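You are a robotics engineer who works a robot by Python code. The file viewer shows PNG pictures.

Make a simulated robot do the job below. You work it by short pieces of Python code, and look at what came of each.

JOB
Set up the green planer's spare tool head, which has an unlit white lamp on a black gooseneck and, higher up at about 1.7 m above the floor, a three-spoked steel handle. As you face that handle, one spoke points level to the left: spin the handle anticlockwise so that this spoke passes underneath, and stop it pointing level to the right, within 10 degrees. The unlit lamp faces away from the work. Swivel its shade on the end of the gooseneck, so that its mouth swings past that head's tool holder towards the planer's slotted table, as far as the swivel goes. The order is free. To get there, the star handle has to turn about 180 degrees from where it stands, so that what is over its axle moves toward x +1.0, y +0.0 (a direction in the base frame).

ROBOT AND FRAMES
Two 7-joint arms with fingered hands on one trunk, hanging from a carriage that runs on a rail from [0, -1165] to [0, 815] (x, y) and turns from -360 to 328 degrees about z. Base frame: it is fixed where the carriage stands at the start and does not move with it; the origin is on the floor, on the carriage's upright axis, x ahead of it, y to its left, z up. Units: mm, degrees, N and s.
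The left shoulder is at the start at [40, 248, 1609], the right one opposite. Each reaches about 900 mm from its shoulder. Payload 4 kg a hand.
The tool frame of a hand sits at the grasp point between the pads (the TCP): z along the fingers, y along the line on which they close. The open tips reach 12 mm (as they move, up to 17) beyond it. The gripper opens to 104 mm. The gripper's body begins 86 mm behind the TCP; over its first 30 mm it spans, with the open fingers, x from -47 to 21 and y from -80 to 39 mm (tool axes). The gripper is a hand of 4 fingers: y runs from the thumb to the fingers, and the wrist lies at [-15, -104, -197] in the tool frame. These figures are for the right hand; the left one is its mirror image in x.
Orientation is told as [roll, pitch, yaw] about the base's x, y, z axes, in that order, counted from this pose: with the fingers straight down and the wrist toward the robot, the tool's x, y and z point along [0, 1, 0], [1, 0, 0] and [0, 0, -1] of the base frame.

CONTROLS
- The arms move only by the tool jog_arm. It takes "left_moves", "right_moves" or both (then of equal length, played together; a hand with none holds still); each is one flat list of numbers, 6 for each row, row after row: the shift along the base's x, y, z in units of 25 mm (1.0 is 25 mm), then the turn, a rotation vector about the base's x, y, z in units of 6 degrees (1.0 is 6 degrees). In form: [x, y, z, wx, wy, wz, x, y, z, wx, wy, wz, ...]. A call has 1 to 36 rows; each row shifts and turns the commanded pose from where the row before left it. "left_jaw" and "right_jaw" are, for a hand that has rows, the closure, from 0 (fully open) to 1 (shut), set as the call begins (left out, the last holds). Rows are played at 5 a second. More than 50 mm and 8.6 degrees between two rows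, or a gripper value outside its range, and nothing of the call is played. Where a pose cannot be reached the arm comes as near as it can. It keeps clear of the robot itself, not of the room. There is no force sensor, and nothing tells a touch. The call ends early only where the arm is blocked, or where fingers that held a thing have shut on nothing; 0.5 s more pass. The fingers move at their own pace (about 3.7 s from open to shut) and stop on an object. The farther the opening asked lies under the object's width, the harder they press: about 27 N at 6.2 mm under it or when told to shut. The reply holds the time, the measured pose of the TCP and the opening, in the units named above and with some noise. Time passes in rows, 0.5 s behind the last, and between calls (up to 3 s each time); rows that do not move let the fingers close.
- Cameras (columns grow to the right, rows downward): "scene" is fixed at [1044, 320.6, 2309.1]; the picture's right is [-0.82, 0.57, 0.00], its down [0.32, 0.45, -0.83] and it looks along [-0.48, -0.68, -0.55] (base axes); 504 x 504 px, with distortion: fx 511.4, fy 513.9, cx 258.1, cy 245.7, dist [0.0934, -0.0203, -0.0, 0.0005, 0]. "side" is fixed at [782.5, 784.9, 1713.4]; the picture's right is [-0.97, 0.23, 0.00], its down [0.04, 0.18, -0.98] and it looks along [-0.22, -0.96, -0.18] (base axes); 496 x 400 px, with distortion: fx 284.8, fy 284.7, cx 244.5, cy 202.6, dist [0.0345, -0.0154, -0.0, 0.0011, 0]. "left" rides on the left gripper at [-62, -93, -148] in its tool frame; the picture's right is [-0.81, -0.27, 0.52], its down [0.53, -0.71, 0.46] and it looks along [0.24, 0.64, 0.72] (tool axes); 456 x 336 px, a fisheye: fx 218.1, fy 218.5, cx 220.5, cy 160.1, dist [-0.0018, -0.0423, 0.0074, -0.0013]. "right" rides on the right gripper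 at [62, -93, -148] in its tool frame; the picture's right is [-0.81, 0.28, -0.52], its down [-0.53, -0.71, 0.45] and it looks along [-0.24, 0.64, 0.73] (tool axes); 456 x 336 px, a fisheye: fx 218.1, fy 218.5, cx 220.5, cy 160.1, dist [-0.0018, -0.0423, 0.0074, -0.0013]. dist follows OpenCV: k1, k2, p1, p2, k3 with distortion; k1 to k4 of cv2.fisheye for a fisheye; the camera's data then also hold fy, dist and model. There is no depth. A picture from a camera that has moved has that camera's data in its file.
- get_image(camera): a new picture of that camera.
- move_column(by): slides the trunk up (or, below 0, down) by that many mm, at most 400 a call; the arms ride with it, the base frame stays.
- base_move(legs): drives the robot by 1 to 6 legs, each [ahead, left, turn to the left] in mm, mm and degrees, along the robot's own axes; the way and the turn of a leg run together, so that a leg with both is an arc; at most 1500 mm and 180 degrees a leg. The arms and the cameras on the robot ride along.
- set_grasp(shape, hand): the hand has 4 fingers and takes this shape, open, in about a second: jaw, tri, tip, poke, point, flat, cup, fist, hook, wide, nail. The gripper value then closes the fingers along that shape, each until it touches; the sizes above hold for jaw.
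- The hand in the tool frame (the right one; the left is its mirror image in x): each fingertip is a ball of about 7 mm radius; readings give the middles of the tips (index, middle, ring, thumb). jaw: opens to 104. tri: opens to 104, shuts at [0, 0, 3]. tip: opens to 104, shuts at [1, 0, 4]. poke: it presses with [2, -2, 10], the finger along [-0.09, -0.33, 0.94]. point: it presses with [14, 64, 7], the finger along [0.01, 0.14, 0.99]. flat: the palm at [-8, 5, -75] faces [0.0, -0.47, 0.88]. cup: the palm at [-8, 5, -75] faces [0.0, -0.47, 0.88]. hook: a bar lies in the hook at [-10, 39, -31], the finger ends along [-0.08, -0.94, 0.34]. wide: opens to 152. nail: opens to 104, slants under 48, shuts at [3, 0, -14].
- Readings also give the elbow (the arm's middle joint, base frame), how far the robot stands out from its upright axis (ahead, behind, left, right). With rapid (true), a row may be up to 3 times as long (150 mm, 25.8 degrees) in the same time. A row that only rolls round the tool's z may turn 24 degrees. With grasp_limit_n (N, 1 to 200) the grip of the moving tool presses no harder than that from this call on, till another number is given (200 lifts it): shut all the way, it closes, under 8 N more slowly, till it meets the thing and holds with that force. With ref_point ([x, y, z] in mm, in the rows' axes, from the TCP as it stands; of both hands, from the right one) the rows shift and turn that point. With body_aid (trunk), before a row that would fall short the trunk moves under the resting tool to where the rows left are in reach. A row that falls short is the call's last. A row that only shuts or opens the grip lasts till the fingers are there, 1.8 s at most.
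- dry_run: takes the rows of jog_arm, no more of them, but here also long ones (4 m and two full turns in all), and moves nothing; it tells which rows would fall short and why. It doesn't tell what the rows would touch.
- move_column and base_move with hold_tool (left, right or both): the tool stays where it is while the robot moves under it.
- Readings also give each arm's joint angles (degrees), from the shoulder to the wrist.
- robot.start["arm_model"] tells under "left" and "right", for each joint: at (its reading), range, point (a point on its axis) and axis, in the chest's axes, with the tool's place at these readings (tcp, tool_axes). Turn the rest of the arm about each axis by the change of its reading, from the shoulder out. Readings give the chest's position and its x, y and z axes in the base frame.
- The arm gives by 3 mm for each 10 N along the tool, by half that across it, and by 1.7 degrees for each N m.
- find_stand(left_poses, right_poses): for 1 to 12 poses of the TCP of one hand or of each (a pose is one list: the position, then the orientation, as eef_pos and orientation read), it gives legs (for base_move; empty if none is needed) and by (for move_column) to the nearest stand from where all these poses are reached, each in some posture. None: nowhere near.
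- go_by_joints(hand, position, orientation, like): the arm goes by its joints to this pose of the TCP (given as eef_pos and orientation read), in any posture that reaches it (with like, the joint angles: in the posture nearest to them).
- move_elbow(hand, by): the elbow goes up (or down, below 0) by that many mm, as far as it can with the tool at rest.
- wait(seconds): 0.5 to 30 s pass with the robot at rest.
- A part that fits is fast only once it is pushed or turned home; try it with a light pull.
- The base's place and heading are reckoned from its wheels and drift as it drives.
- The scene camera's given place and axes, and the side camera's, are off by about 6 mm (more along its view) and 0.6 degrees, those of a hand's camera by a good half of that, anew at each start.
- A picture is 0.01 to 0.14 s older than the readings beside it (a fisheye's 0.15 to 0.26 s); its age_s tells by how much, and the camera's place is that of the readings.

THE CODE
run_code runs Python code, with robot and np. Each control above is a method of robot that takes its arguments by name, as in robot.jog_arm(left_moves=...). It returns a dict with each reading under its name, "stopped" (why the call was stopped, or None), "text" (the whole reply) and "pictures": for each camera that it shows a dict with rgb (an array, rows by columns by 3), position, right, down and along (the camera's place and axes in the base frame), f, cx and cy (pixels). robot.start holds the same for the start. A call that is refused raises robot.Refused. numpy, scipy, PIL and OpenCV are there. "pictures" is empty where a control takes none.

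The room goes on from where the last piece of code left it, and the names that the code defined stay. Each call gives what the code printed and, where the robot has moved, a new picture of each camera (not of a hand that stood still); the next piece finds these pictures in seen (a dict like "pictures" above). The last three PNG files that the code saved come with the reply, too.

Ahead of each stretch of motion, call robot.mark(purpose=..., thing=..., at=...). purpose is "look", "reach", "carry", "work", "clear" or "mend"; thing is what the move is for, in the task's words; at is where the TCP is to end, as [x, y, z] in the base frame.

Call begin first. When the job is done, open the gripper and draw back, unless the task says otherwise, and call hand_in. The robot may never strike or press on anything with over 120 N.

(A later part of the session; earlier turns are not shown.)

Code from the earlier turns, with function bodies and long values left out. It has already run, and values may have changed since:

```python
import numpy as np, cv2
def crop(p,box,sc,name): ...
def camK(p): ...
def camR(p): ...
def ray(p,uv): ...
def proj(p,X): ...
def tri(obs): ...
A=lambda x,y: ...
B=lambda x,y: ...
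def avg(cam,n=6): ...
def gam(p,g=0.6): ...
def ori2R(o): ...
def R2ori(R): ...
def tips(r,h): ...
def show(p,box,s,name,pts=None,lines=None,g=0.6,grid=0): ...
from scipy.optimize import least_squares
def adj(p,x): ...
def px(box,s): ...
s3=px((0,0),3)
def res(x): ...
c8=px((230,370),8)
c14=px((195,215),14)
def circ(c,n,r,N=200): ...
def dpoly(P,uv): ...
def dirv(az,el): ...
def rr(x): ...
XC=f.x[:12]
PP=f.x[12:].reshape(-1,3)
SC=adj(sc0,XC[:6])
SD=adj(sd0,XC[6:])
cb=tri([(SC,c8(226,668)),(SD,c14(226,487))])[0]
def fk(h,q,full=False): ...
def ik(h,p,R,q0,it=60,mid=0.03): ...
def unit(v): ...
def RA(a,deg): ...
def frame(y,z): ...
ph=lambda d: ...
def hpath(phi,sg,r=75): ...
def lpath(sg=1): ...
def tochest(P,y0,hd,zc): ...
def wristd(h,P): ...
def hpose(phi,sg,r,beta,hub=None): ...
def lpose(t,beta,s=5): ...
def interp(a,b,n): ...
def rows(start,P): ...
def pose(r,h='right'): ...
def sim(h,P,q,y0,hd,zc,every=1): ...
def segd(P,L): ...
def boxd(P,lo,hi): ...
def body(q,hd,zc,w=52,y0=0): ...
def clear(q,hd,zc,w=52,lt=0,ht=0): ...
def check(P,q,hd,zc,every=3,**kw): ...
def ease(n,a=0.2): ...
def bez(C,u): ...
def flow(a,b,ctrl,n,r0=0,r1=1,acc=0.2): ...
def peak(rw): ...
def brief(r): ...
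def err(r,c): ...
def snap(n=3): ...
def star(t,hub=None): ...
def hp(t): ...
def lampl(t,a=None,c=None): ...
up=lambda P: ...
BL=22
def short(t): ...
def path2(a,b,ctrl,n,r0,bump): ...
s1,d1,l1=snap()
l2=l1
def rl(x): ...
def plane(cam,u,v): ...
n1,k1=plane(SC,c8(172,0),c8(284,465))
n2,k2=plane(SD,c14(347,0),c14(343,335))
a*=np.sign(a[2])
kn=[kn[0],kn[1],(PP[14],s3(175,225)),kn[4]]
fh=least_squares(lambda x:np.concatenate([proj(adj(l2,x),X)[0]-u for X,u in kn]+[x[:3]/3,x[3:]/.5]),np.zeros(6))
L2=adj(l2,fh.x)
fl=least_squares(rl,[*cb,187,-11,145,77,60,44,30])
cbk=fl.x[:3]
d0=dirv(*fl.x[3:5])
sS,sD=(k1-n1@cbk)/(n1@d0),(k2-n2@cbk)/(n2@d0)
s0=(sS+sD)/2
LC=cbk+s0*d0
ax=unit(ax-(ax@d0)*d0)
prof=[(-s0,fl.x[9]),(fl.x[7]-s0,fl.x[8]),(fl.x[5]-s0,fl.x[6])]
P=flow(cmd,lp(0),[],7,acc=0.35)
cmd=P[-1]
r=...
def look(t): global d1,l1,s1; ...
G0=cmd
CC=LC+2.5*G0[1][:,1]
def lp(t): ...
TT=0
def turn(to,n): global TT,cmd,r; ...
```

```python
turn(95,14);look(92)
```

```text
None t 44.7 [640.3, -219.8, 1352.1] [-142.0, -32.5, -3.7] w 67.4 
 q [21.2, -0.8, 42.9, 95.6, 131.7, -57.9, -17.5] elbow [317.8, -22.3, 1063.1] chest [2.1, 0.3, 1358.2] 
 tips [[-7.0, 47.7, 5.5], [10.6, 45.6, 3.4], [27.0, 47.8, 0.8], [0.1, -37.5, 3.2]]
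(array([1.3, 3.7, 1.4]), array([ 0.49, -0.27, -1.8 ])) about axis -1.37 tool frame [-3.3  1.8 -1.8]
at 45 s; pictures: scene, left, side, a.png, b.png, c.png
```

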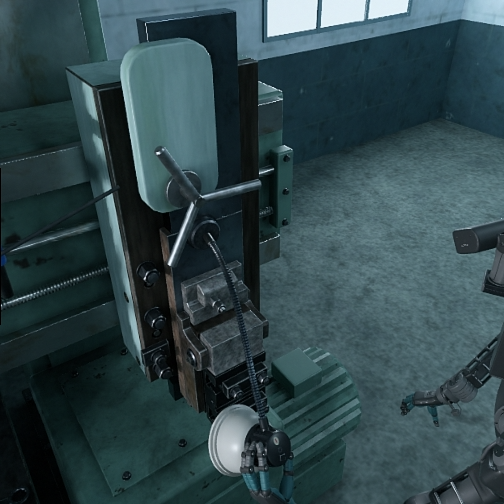

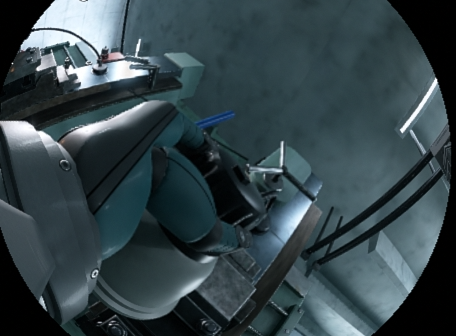

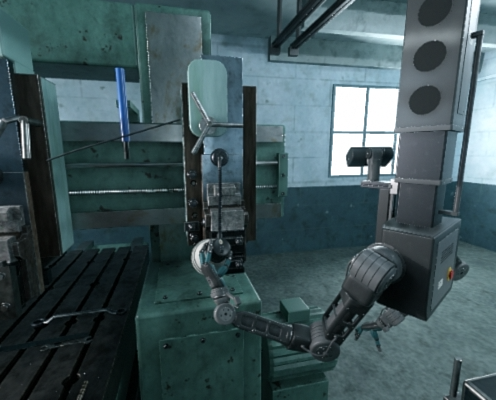

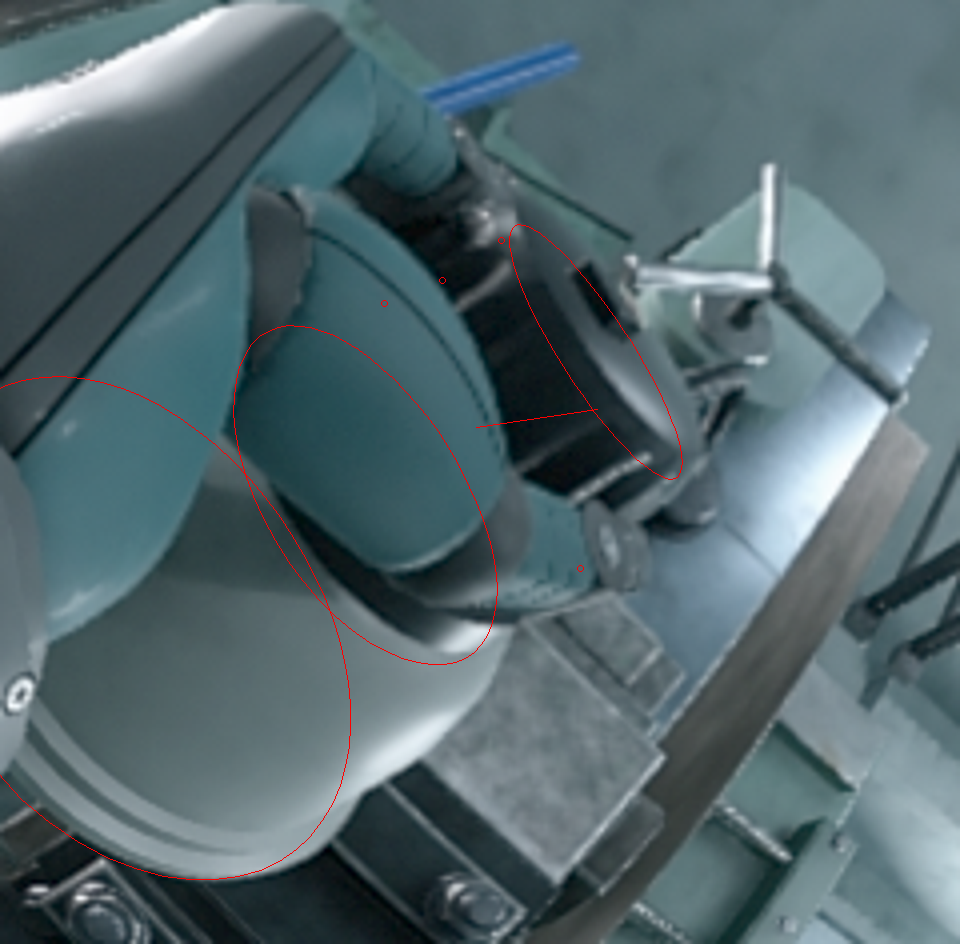

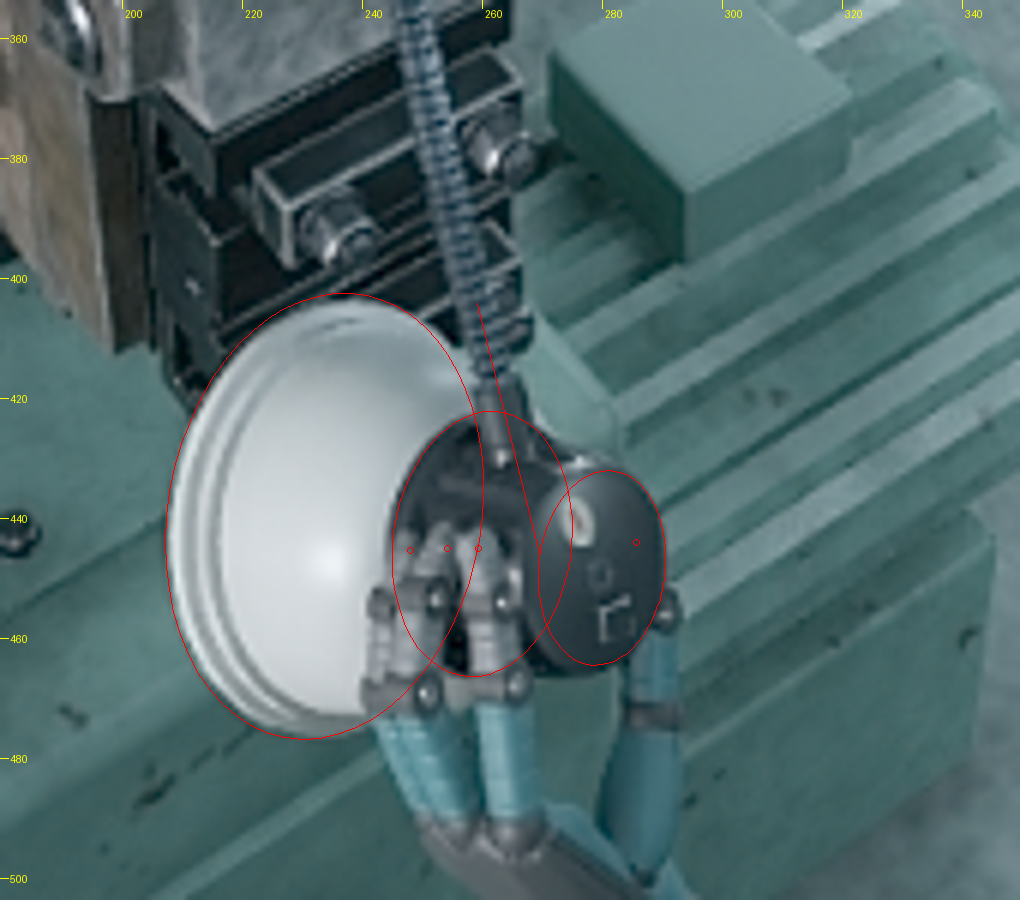

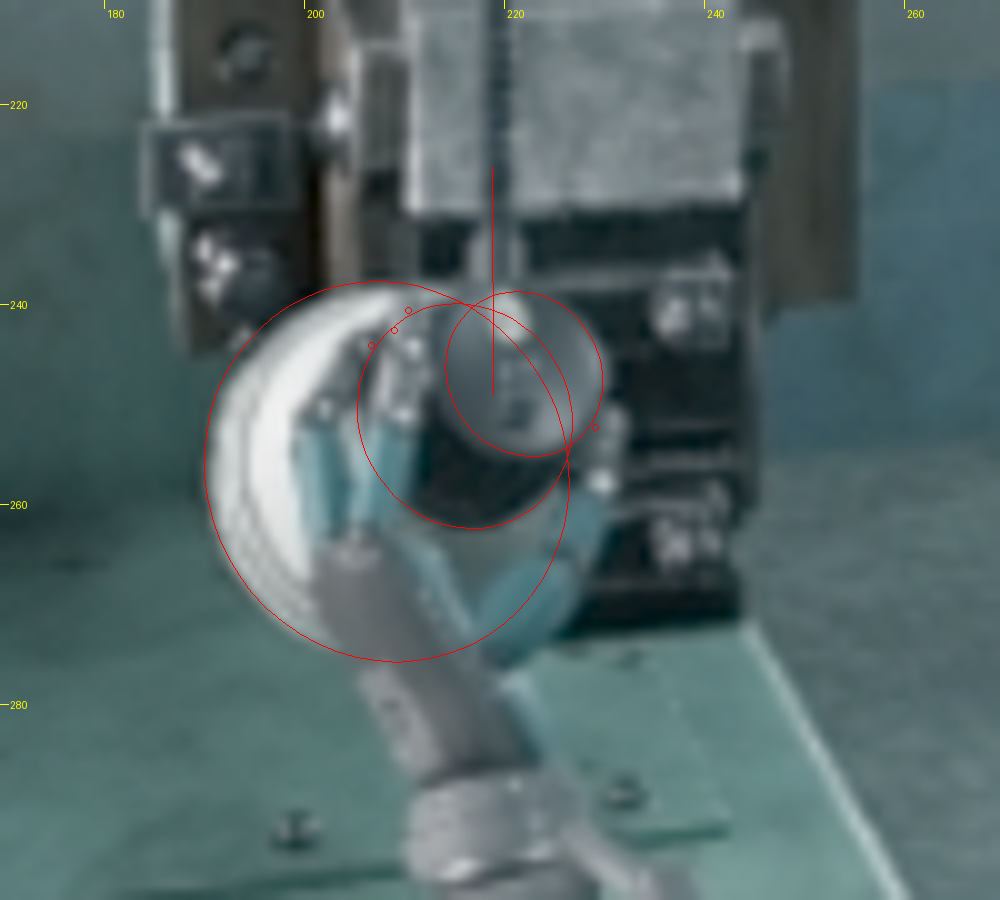

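```python
from scipy.ndimage import map_coordinates
def lampang(cam,lo,hi):
    g=cam['rgb'].astype(float).min(2);ts=np.arange(lo,hi,0.25);sc_=[]
    for t in ts:
        d=RA(ax,t)@d0;c=LC+prof[-1][0]*d;U=proj(cam,circ(c,d,prof[-1][1],121));uc=proj(cam,c)[0];ud=unit(uc-proj(cam,LC)[0])
        tg=U[1:]-U[:-1];M=(U[1:]+U[:-1])/2;ln=np.linalg.norm(tg,axis=1);n=np.c_[tg[:,1],-tg[:,0]]/ln[:,None];n*=np.sign(((M-uc)*n).sum(1))[:,None]
        k=n@ud>0.4;f=lambda X:map_coordinates(g,[X[:,1],X[:,0]],order=1,mode='nearest')
        sc_.append(np.average(f(M[k]-1.2*n[k])-f(M[k]+1.2*n[k]),weights=ln[k]))
    i=int(np.argmax(sc_));return float(ts[i]),round(float(sc_[i]))
print(lampang(SC,-15,15),lampang(s1,75,110),lampang(d1,75,110))
e=err(r,cmd)[0]-np.array([-0.4,-1.0,0.7]);e-=ax*(e@ax)
dl=np.linalg.lstsq(np.eye(3)-RA(ax,TT),e,rcond=1e-6)[0];print('pivot shift',dl.round(1));CC=CC+dl
while TT<185:
    turn(TT+13,4);s1=adj(avg('scene',2),XC[:6]);d1=adj(avg('side',2),XC[6:])
    aS=lampang(s1,TT-25,TT+5);print('>>> hand',TT,'lamp',aS,lampang(d1,TT-25,TT+5))
    e=err(r,cmd)
    if r['stopped'] or TT-aS[0]>6.5 or e[1]@ax<-2.3 or np.linalg.norm(e[0])>7: break
look(aS[0])
```

```text
(4.75, 72) (90.5, 120) (90.5, 73)
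pivot shift [-1.2  2.4  1.5]
None t 45.7 [638.6, -218.4, 1351.1] [-143.5, -39.3, 8.2] w 67.3 
 q [21.4, -0.9, 43.2, 95.2, 134.7, -59.0, -31.9] elbow [319.5, -20.9, 1063.4] chest [0.4, -0.1, 1360.0] 
 tips [[-6.7, 46.4, 6.4], [10.6, 44.3, 4.4], [27.2, 47.2, 1.5], [0.2, -38.2, 3.0]]
(array([ 0.3,  2.3, -1.5]), array([ 0.93,  0.28, -1.4 ])) about axis -1.39 tool frame [-0.9 -0.4 -2.6]
>>> hand 108 lamp (102.5, 132) (103.0, 93)
None t 47.1 [636.7, -219.2, 1350.6] [-147.9, -45.9, 22.2] w 67.5 
 q [22.3, -1.1, 43.5, 94.2, 137.2, -61.5, -46.3] elbow [319.1, -26.7, 1067.4] chest [0.1, 0.6, 1358.8] 
 tips [[-5.1, 47.4, 6.0], [10.6, 45.8, 5.0], [26.9, 45.8, 1.3], [0.2, -38.2, 3.0]]
(array([ 0.3,  2.5, -1. ]), array([ 0.8 ,  0.48, -0.99])) about axis -1.16 tool frame [-1.   0.2 -2.5]
>>> hand 121 lamp (113.25, 119) (114.75, 106)
at 47 s; pictures: scene, left, side, a.png, b.png, c.png
```

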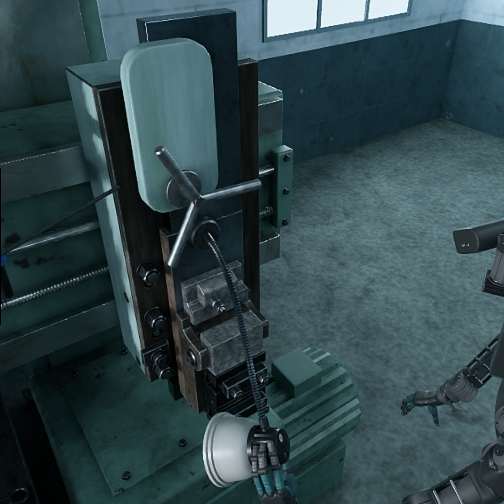

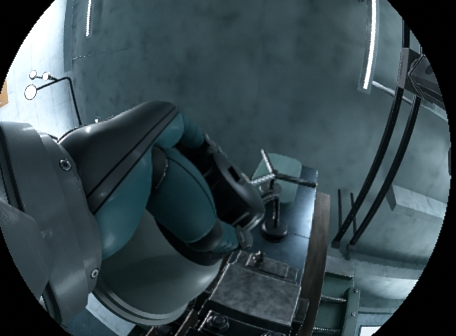

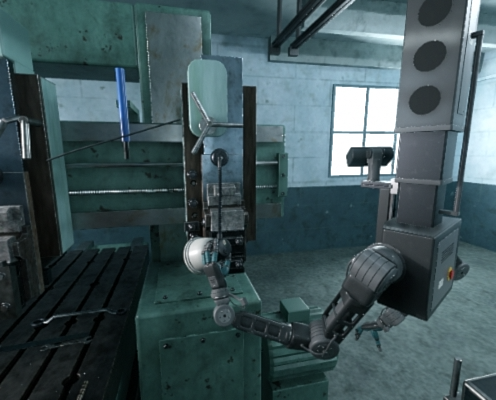

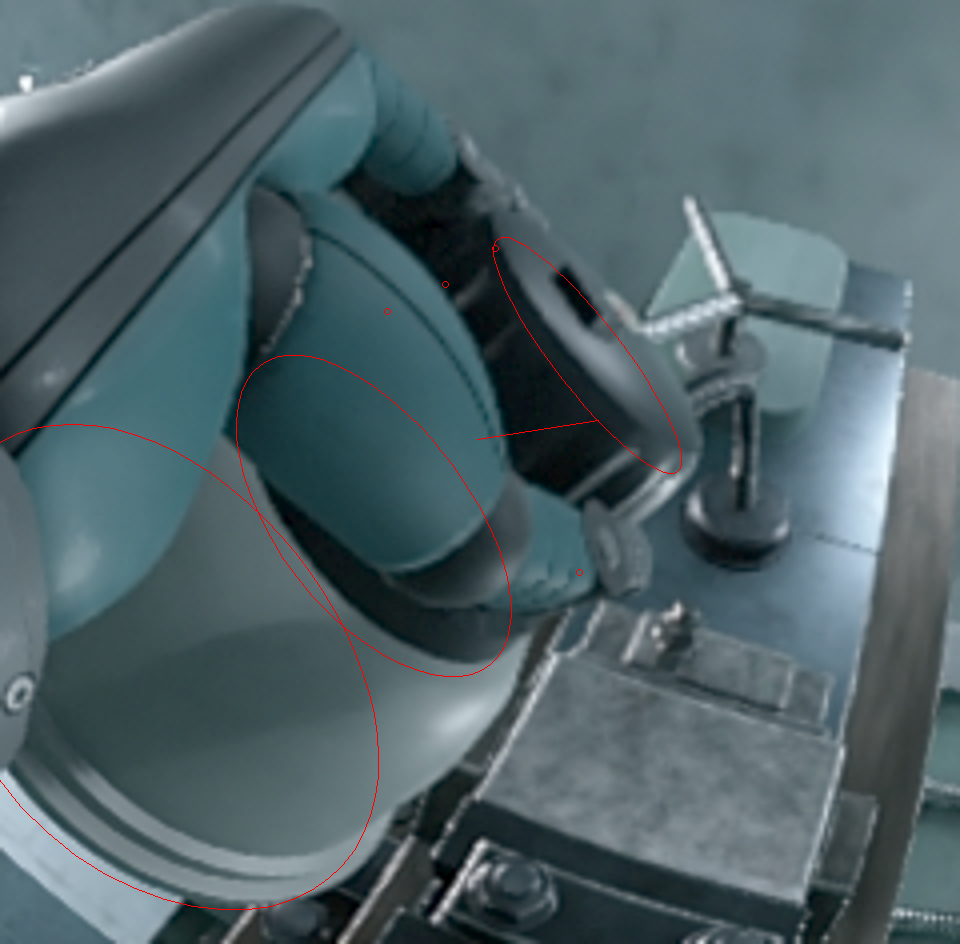

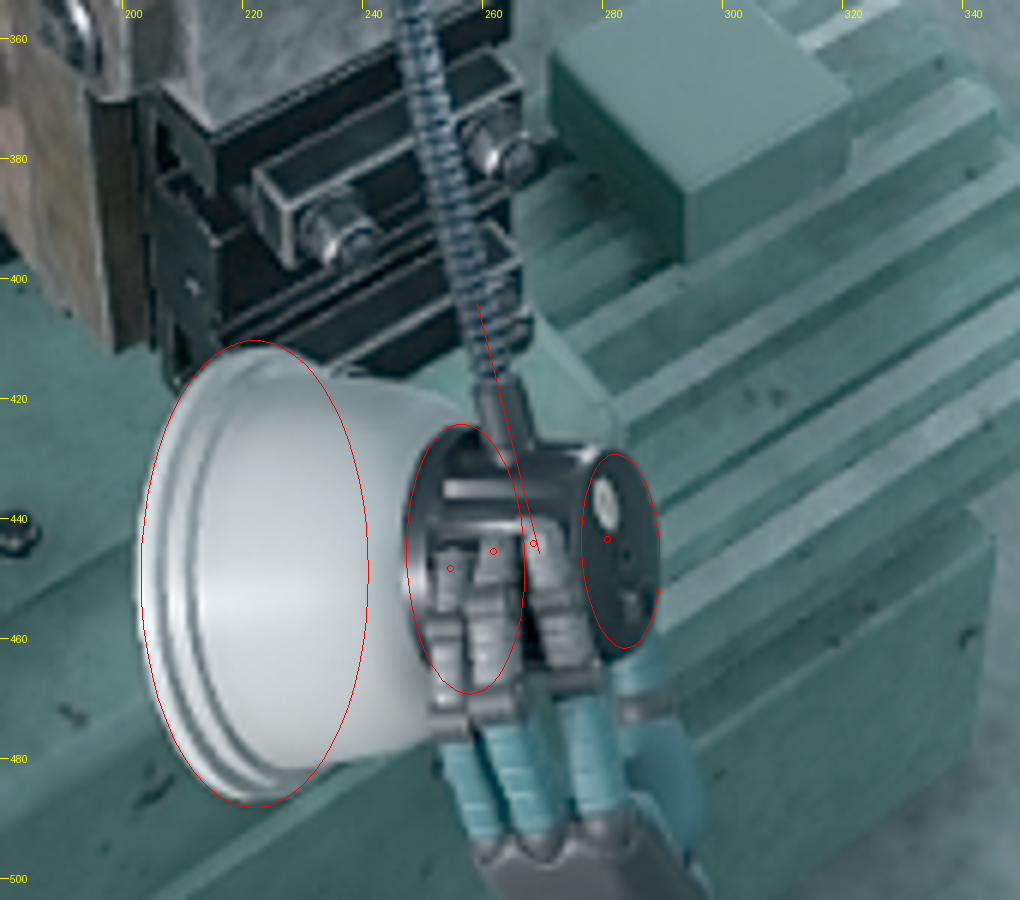

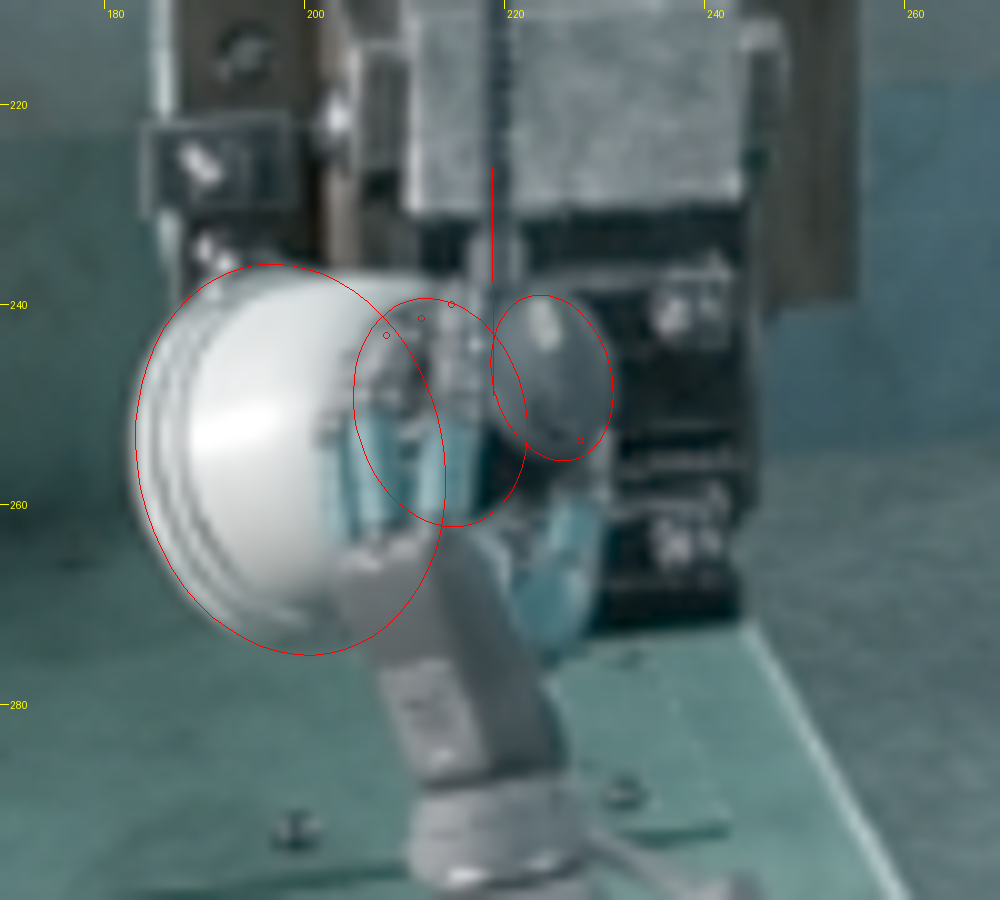

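```python
last=114.75
while TT<190:
    turn(TT+11,4);s1=adj(avg('scene',2),XC[:6]);d1=adj(avg('side',2),XC[6:])
    aD=lampang(d1,last-5,TT+3);print('>>> hand',TT,'lamp',lampang(s1,last-8,TT+3),aD)
    e=err(r,cmd);gain=aD[0]-last;last=aD[0]
    if r['stopped'] or gain<8 or TT-last>11 or e[1]@ax<-2.3 or np.linalg.norm(e[0])>7: break
look(last)
```

```text
None t 48.5 [636.8, -219.2, 1350.1] [-153.5, -50.3, 35.0] w 67.2 
 q [22.6, -0.6, 43.4, 93.0, 139.8, -63.7, -58.0] elbow [321.6, -26.3, 1067.2] chest [0.9, 0.9, 1360.4] 
 tips [[-4.0, 48.0, 5.9], [10.2, 42.8, 5.3], [26.7, 44.8, -0.4], [-4.7, -38.0, 3.2]]
(array([ 1.8,  3.7, -0.6]), array([ 0.63,  1.09, -1.37])) about axis -1.8 tool frame [-0.3  1.9 -3.7]
>>> hand 132 lamp (115.5, 109) (117.5, 105)
at 48 s; pictures: scene, left, side, a.png, b.png, c.png
```

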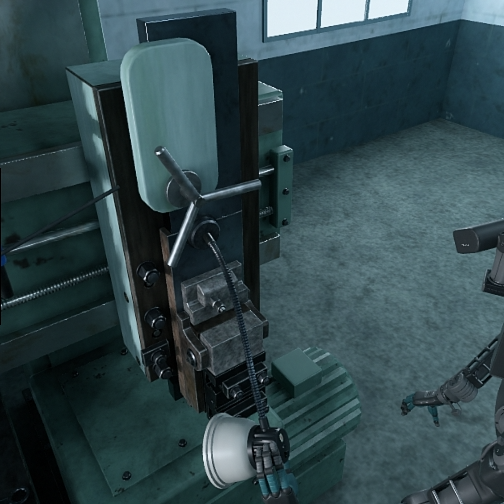

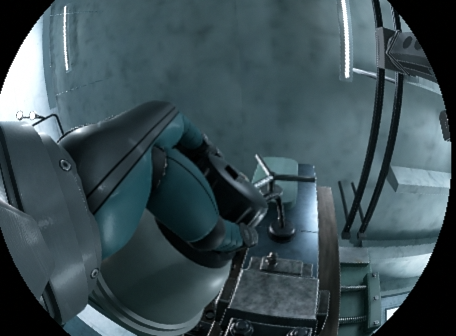

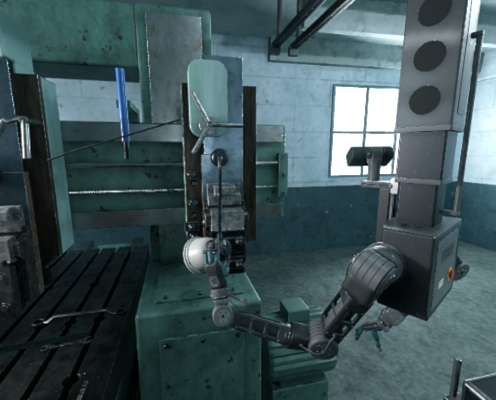

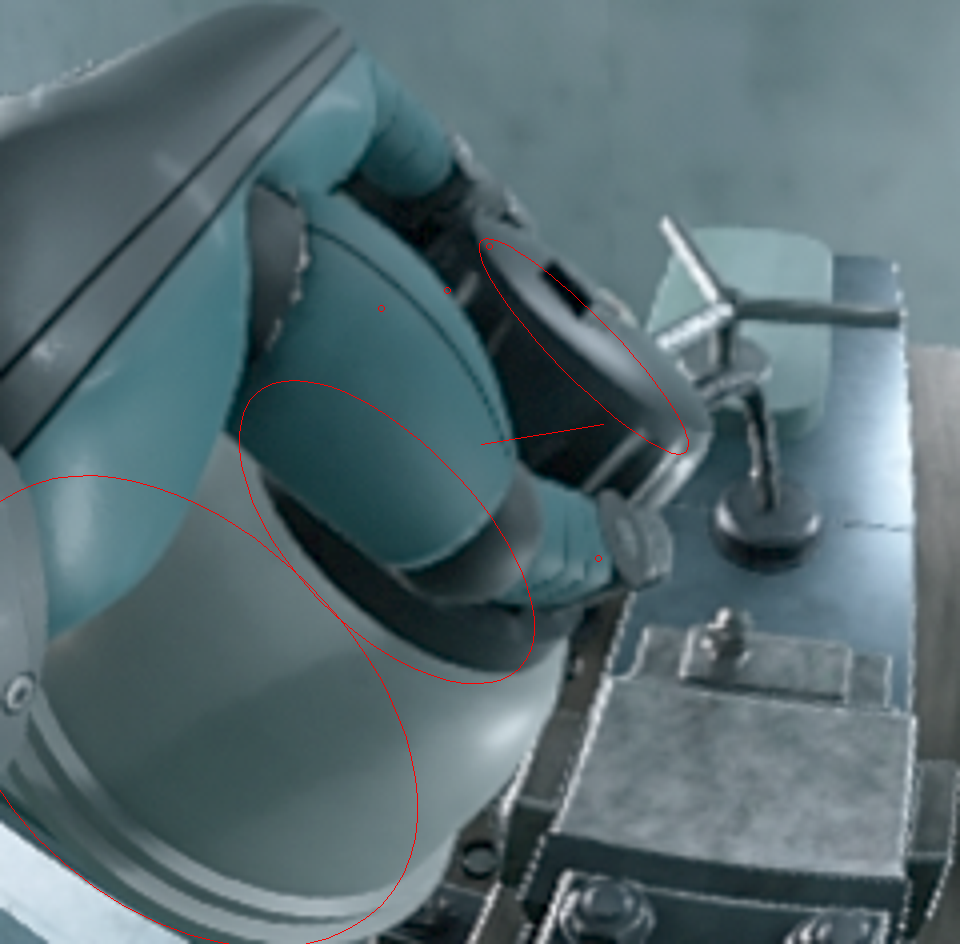

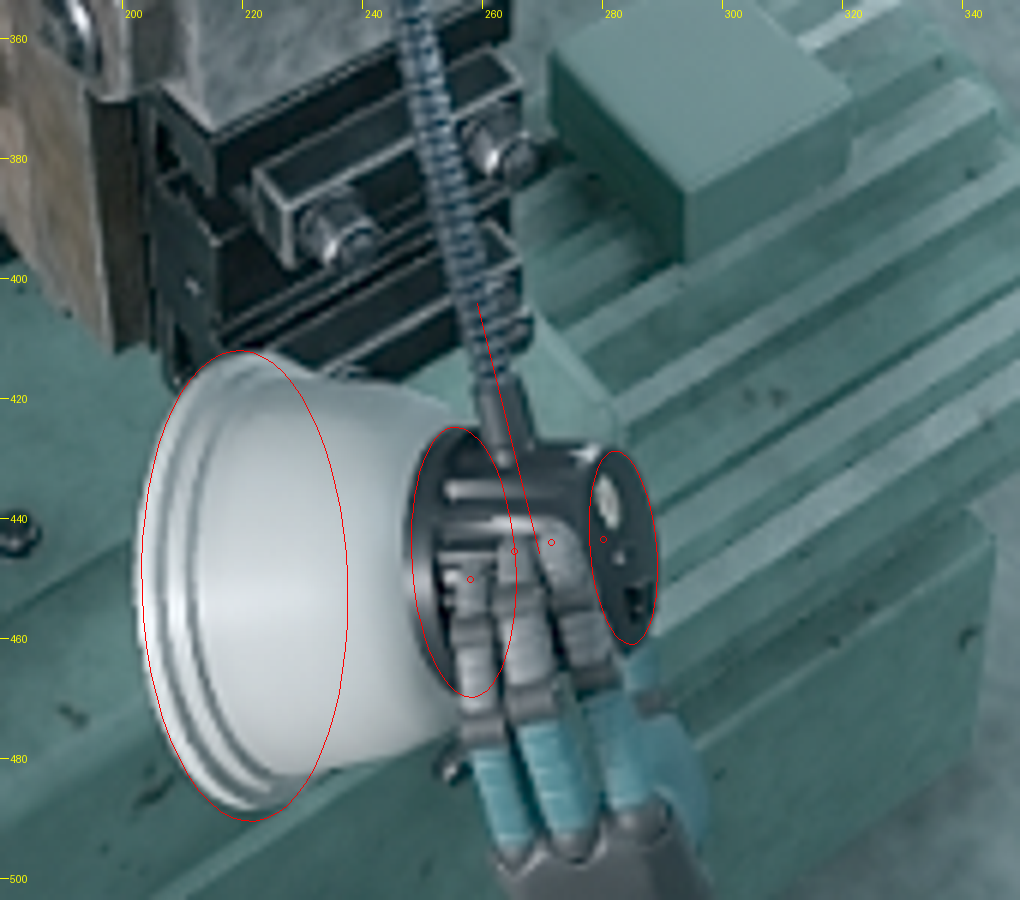

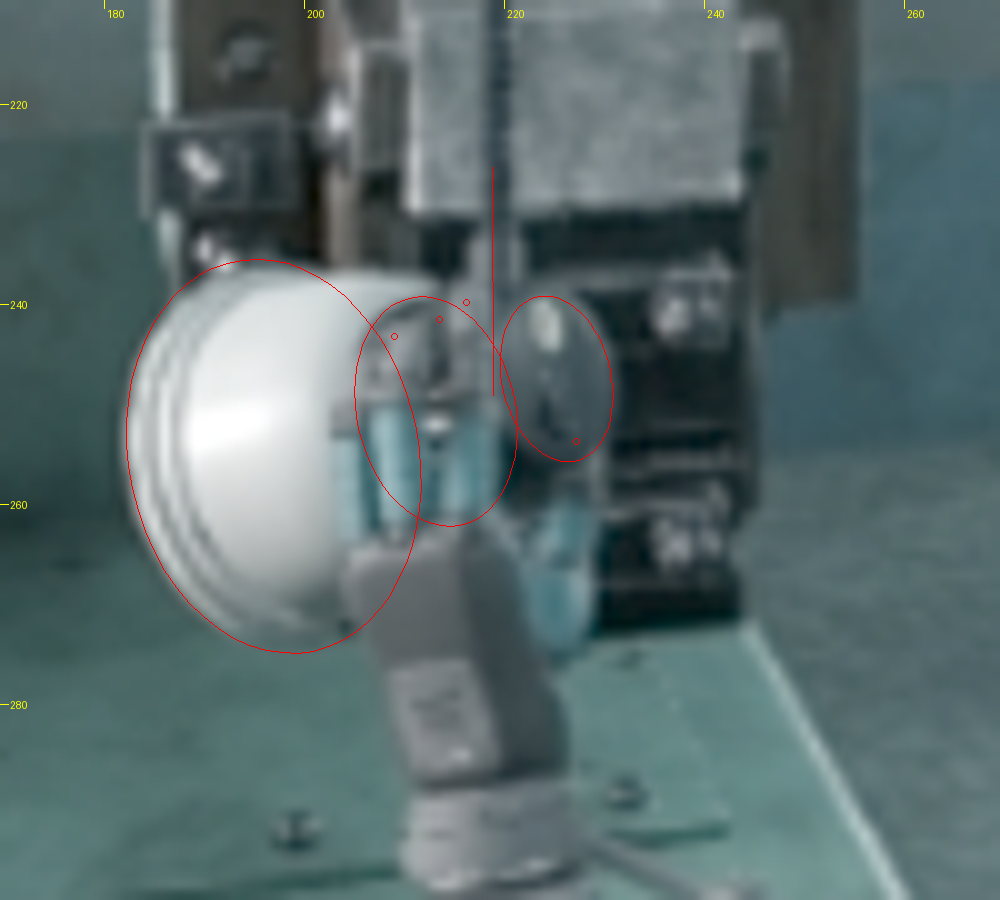

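```python
sA,dA=s1,d1;print(lampang(sA,105,135),lampang(dA,105,135))
turn(TT+5,3);look(117)
print('>>> hand',TT,lampang(s1,105,135),lampang(d1,105,135))
def shift(a,b,box):
    f=lambda p:p['rgb'][box[1]:box[3],box[0]:box[2]].mean(2).astype(np.float32)
    w=np.eye(2,3,dtype=np.float32);return cv2.findTransformECC(f(a),f(b),w,cv2.MOTION_TRANSLATION)[1][:,2].round(2)
print('rim shift px',shift(dA,d1,(178,240,192,270)),shift(sA,s1,(208,470,232,494)))
d=RA(ax,117)@d0;print(d,LC+d*(1000-LC[2])/d[2])
```

```text
(115.5, 109) (117.5, 105)
None t 49.6 [630.7, -218.6, 1348.5] [-159.3, -53.2, 44.9] w 66.8 
 q [23.8, -1.4, 44.6, 92.4, 139.2, -67.0, -64.2] elbow [320.8, -34.9, 1069.5] chest [-1.1, -0.2, 1360.3] 
 tips [[-8.9, 36.7, 8.1], [13.3, 46.0, 3.9], [27.8, 45.2, -0.9], [-5.4, -33.9, 3.4]]
(array([-3.8,  4.9, -1.7]), array([ 0.23, -0.61, -0.12])) about axis 0.22 tool frame [-5.2 -0.9 -3.7]
>>> hand 137 (116.0, 62) (118.75, 105)
rim shift px [-0.2  -0.07] [-0.41  0.19]
[ 0.63559118 -0.66905255 -0.38521753] [1216.20633933 -830.73938041 1000.        ]
at 50 s; pictures: scene, left, side, a.png, b.png, c.png
```

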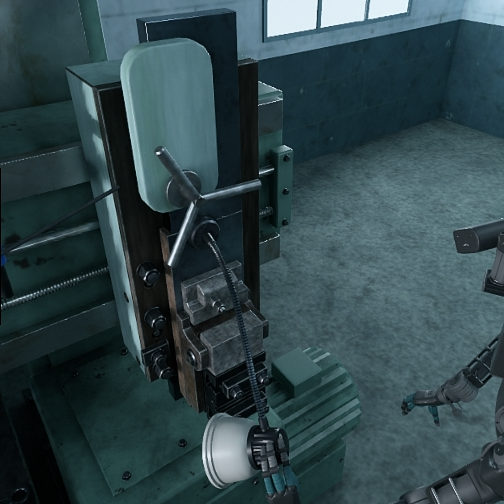

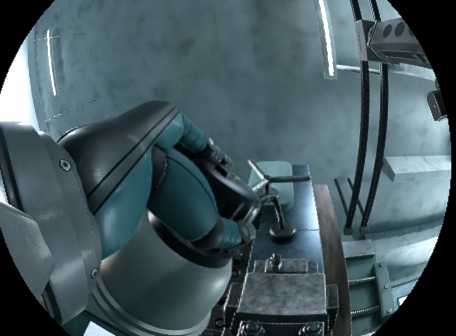

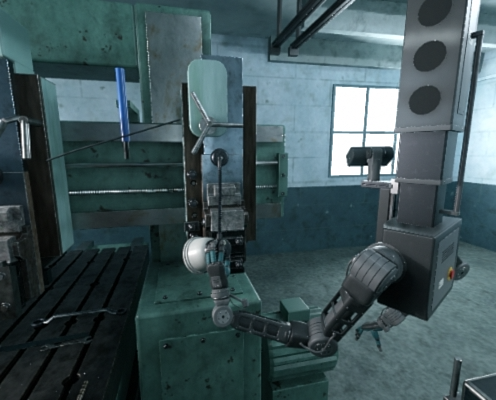

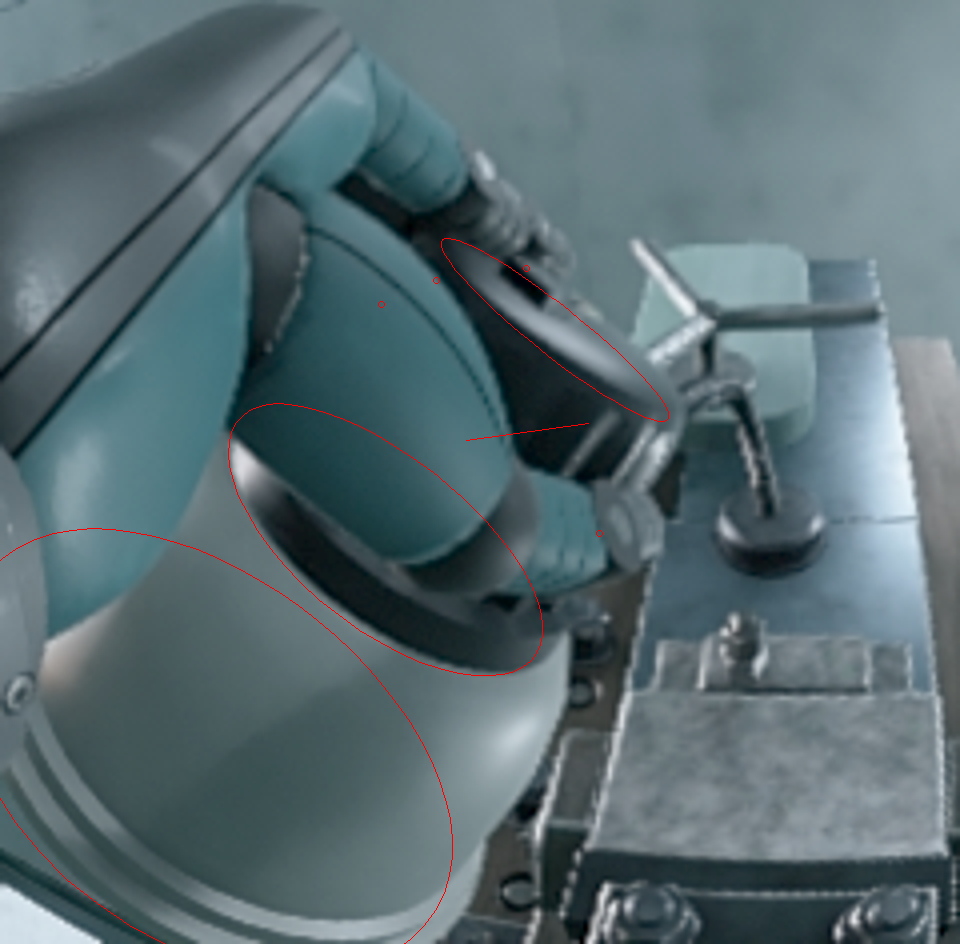

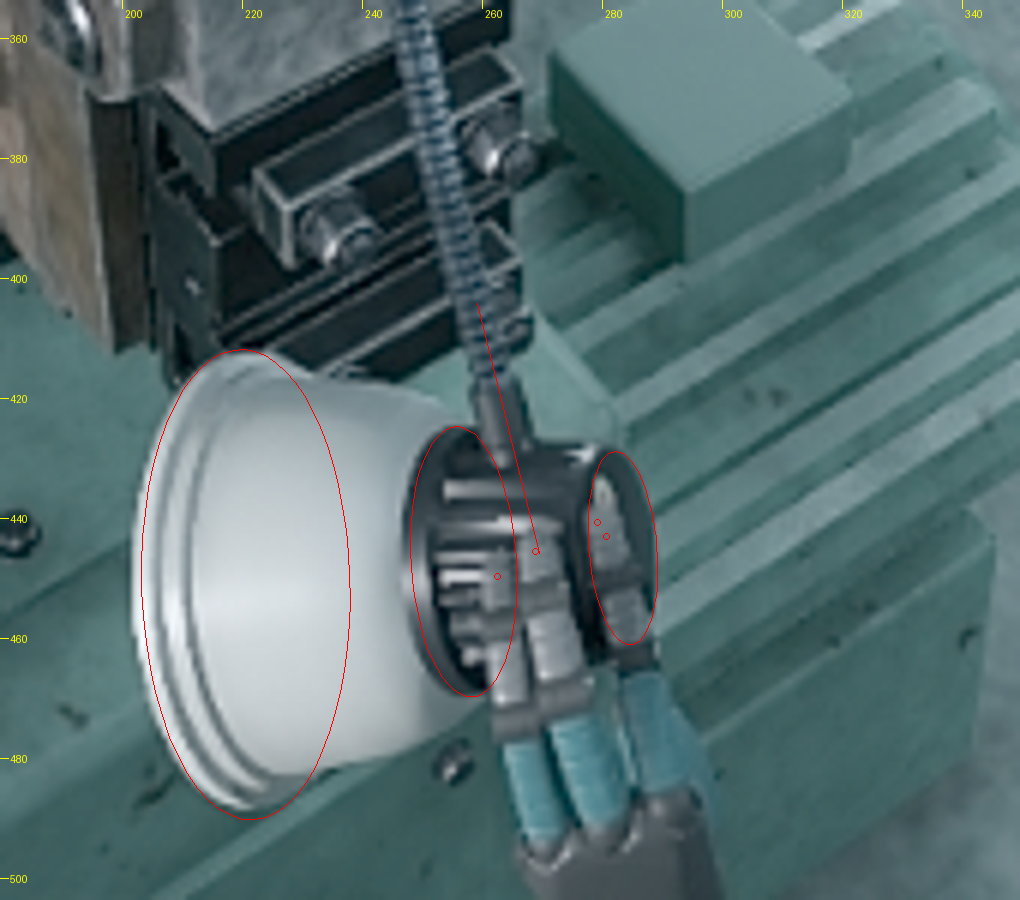

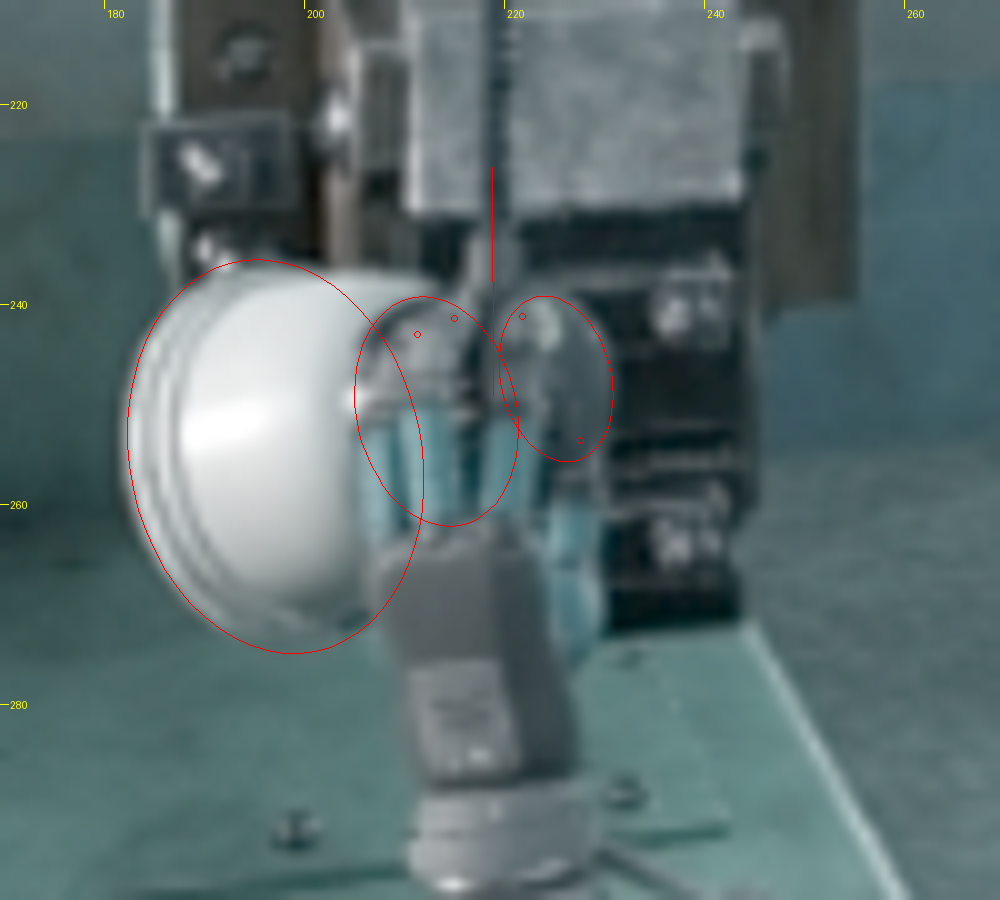

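```python
print('picture jitter',shift(dA,d1,(225,195,255,232)),shift(sA,s1,(280,350,330,400)))
sB,dB=s1,d1
robot.mark(purpose='clear',thing='shade of the unlit white lamp',at=[float(v) for v in cmd[0]])
r=robot.jog_arm(left_moves=[0]*6,left_jaw=0.0);brief(r);print(err(r,cmd))
look(117);print(lampang(s1,105,135),lampang(d1,105,135))
print('rim shift px',shift(dA,d1,(178,240,192,270)),shift(sA,s1,(208,470,232,494)),'jitter',shift(dA,d1,(225,195,255,232)),shift(sA,s1,(280,350,330,400)))
sil=[(SD,c14(*p)) for p in [(450,322),(480,299),(540,272),(620,260),(680,258),(422,662),(470,700),(560,733),(635,752)]]+[(SC,c8(*p)) for p in [(305,365),(340,315),(400,272),(460,735),(530,738),(600,717),(655,694)]]
for cam,uv in sil:
    o,v=ray(cam,uv);n=unit(np.cross(v,d0));x=np.linalg.lstsq(np.c_[d0,-v],o-LC,rcond=None)[0];print(round(x[0]),round(abs((o-LC)@n),1),end=' | ')
```

```text
picture jitter [ 0.01 -0.01] [-0.   -0.01]
None t 51.1 [632.9, -221.4, 1350.9] [-159.1, -52.6, 44.8] w 96.7 
 q [24.2, -1.5, 44.5, 92.2, 139.1, -66.5, -64.3] elbow [325.2, -37.4, 1071.3] chest [1.9, -0.5, 1358.7] 
 tips [[-6.3, 59.0, 3.1], [10.4, 58.5, 3.7], [28.1, 59.1, 0.1], [-0.4, -60.3, 2.3]]
(array([-1.6,  2.1,  0.7]), array([-0.11, -0.1 , -0.06]))
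(116.0, 59) (118.75, 104)
rim shift px [-0.21 -0.1 ] [-0.39  0.2 ] jitter [ 0.01 -0.01] [0. 0.]
26 45.2 | 34 52.1 | 51 60.8 | 74 66.2 | 92 68.3 | 26 45.3 | 40 54.6 | 67 62.1 | 89 66.2 | 32 54.3 | 50 60.9 | 75 62.7 | 19 44.4 | 37 54.8 | 60 60.5 | 79 63.8 |
at 52 s; pictures: scene, left, side, a.png, b.png, c.png
```

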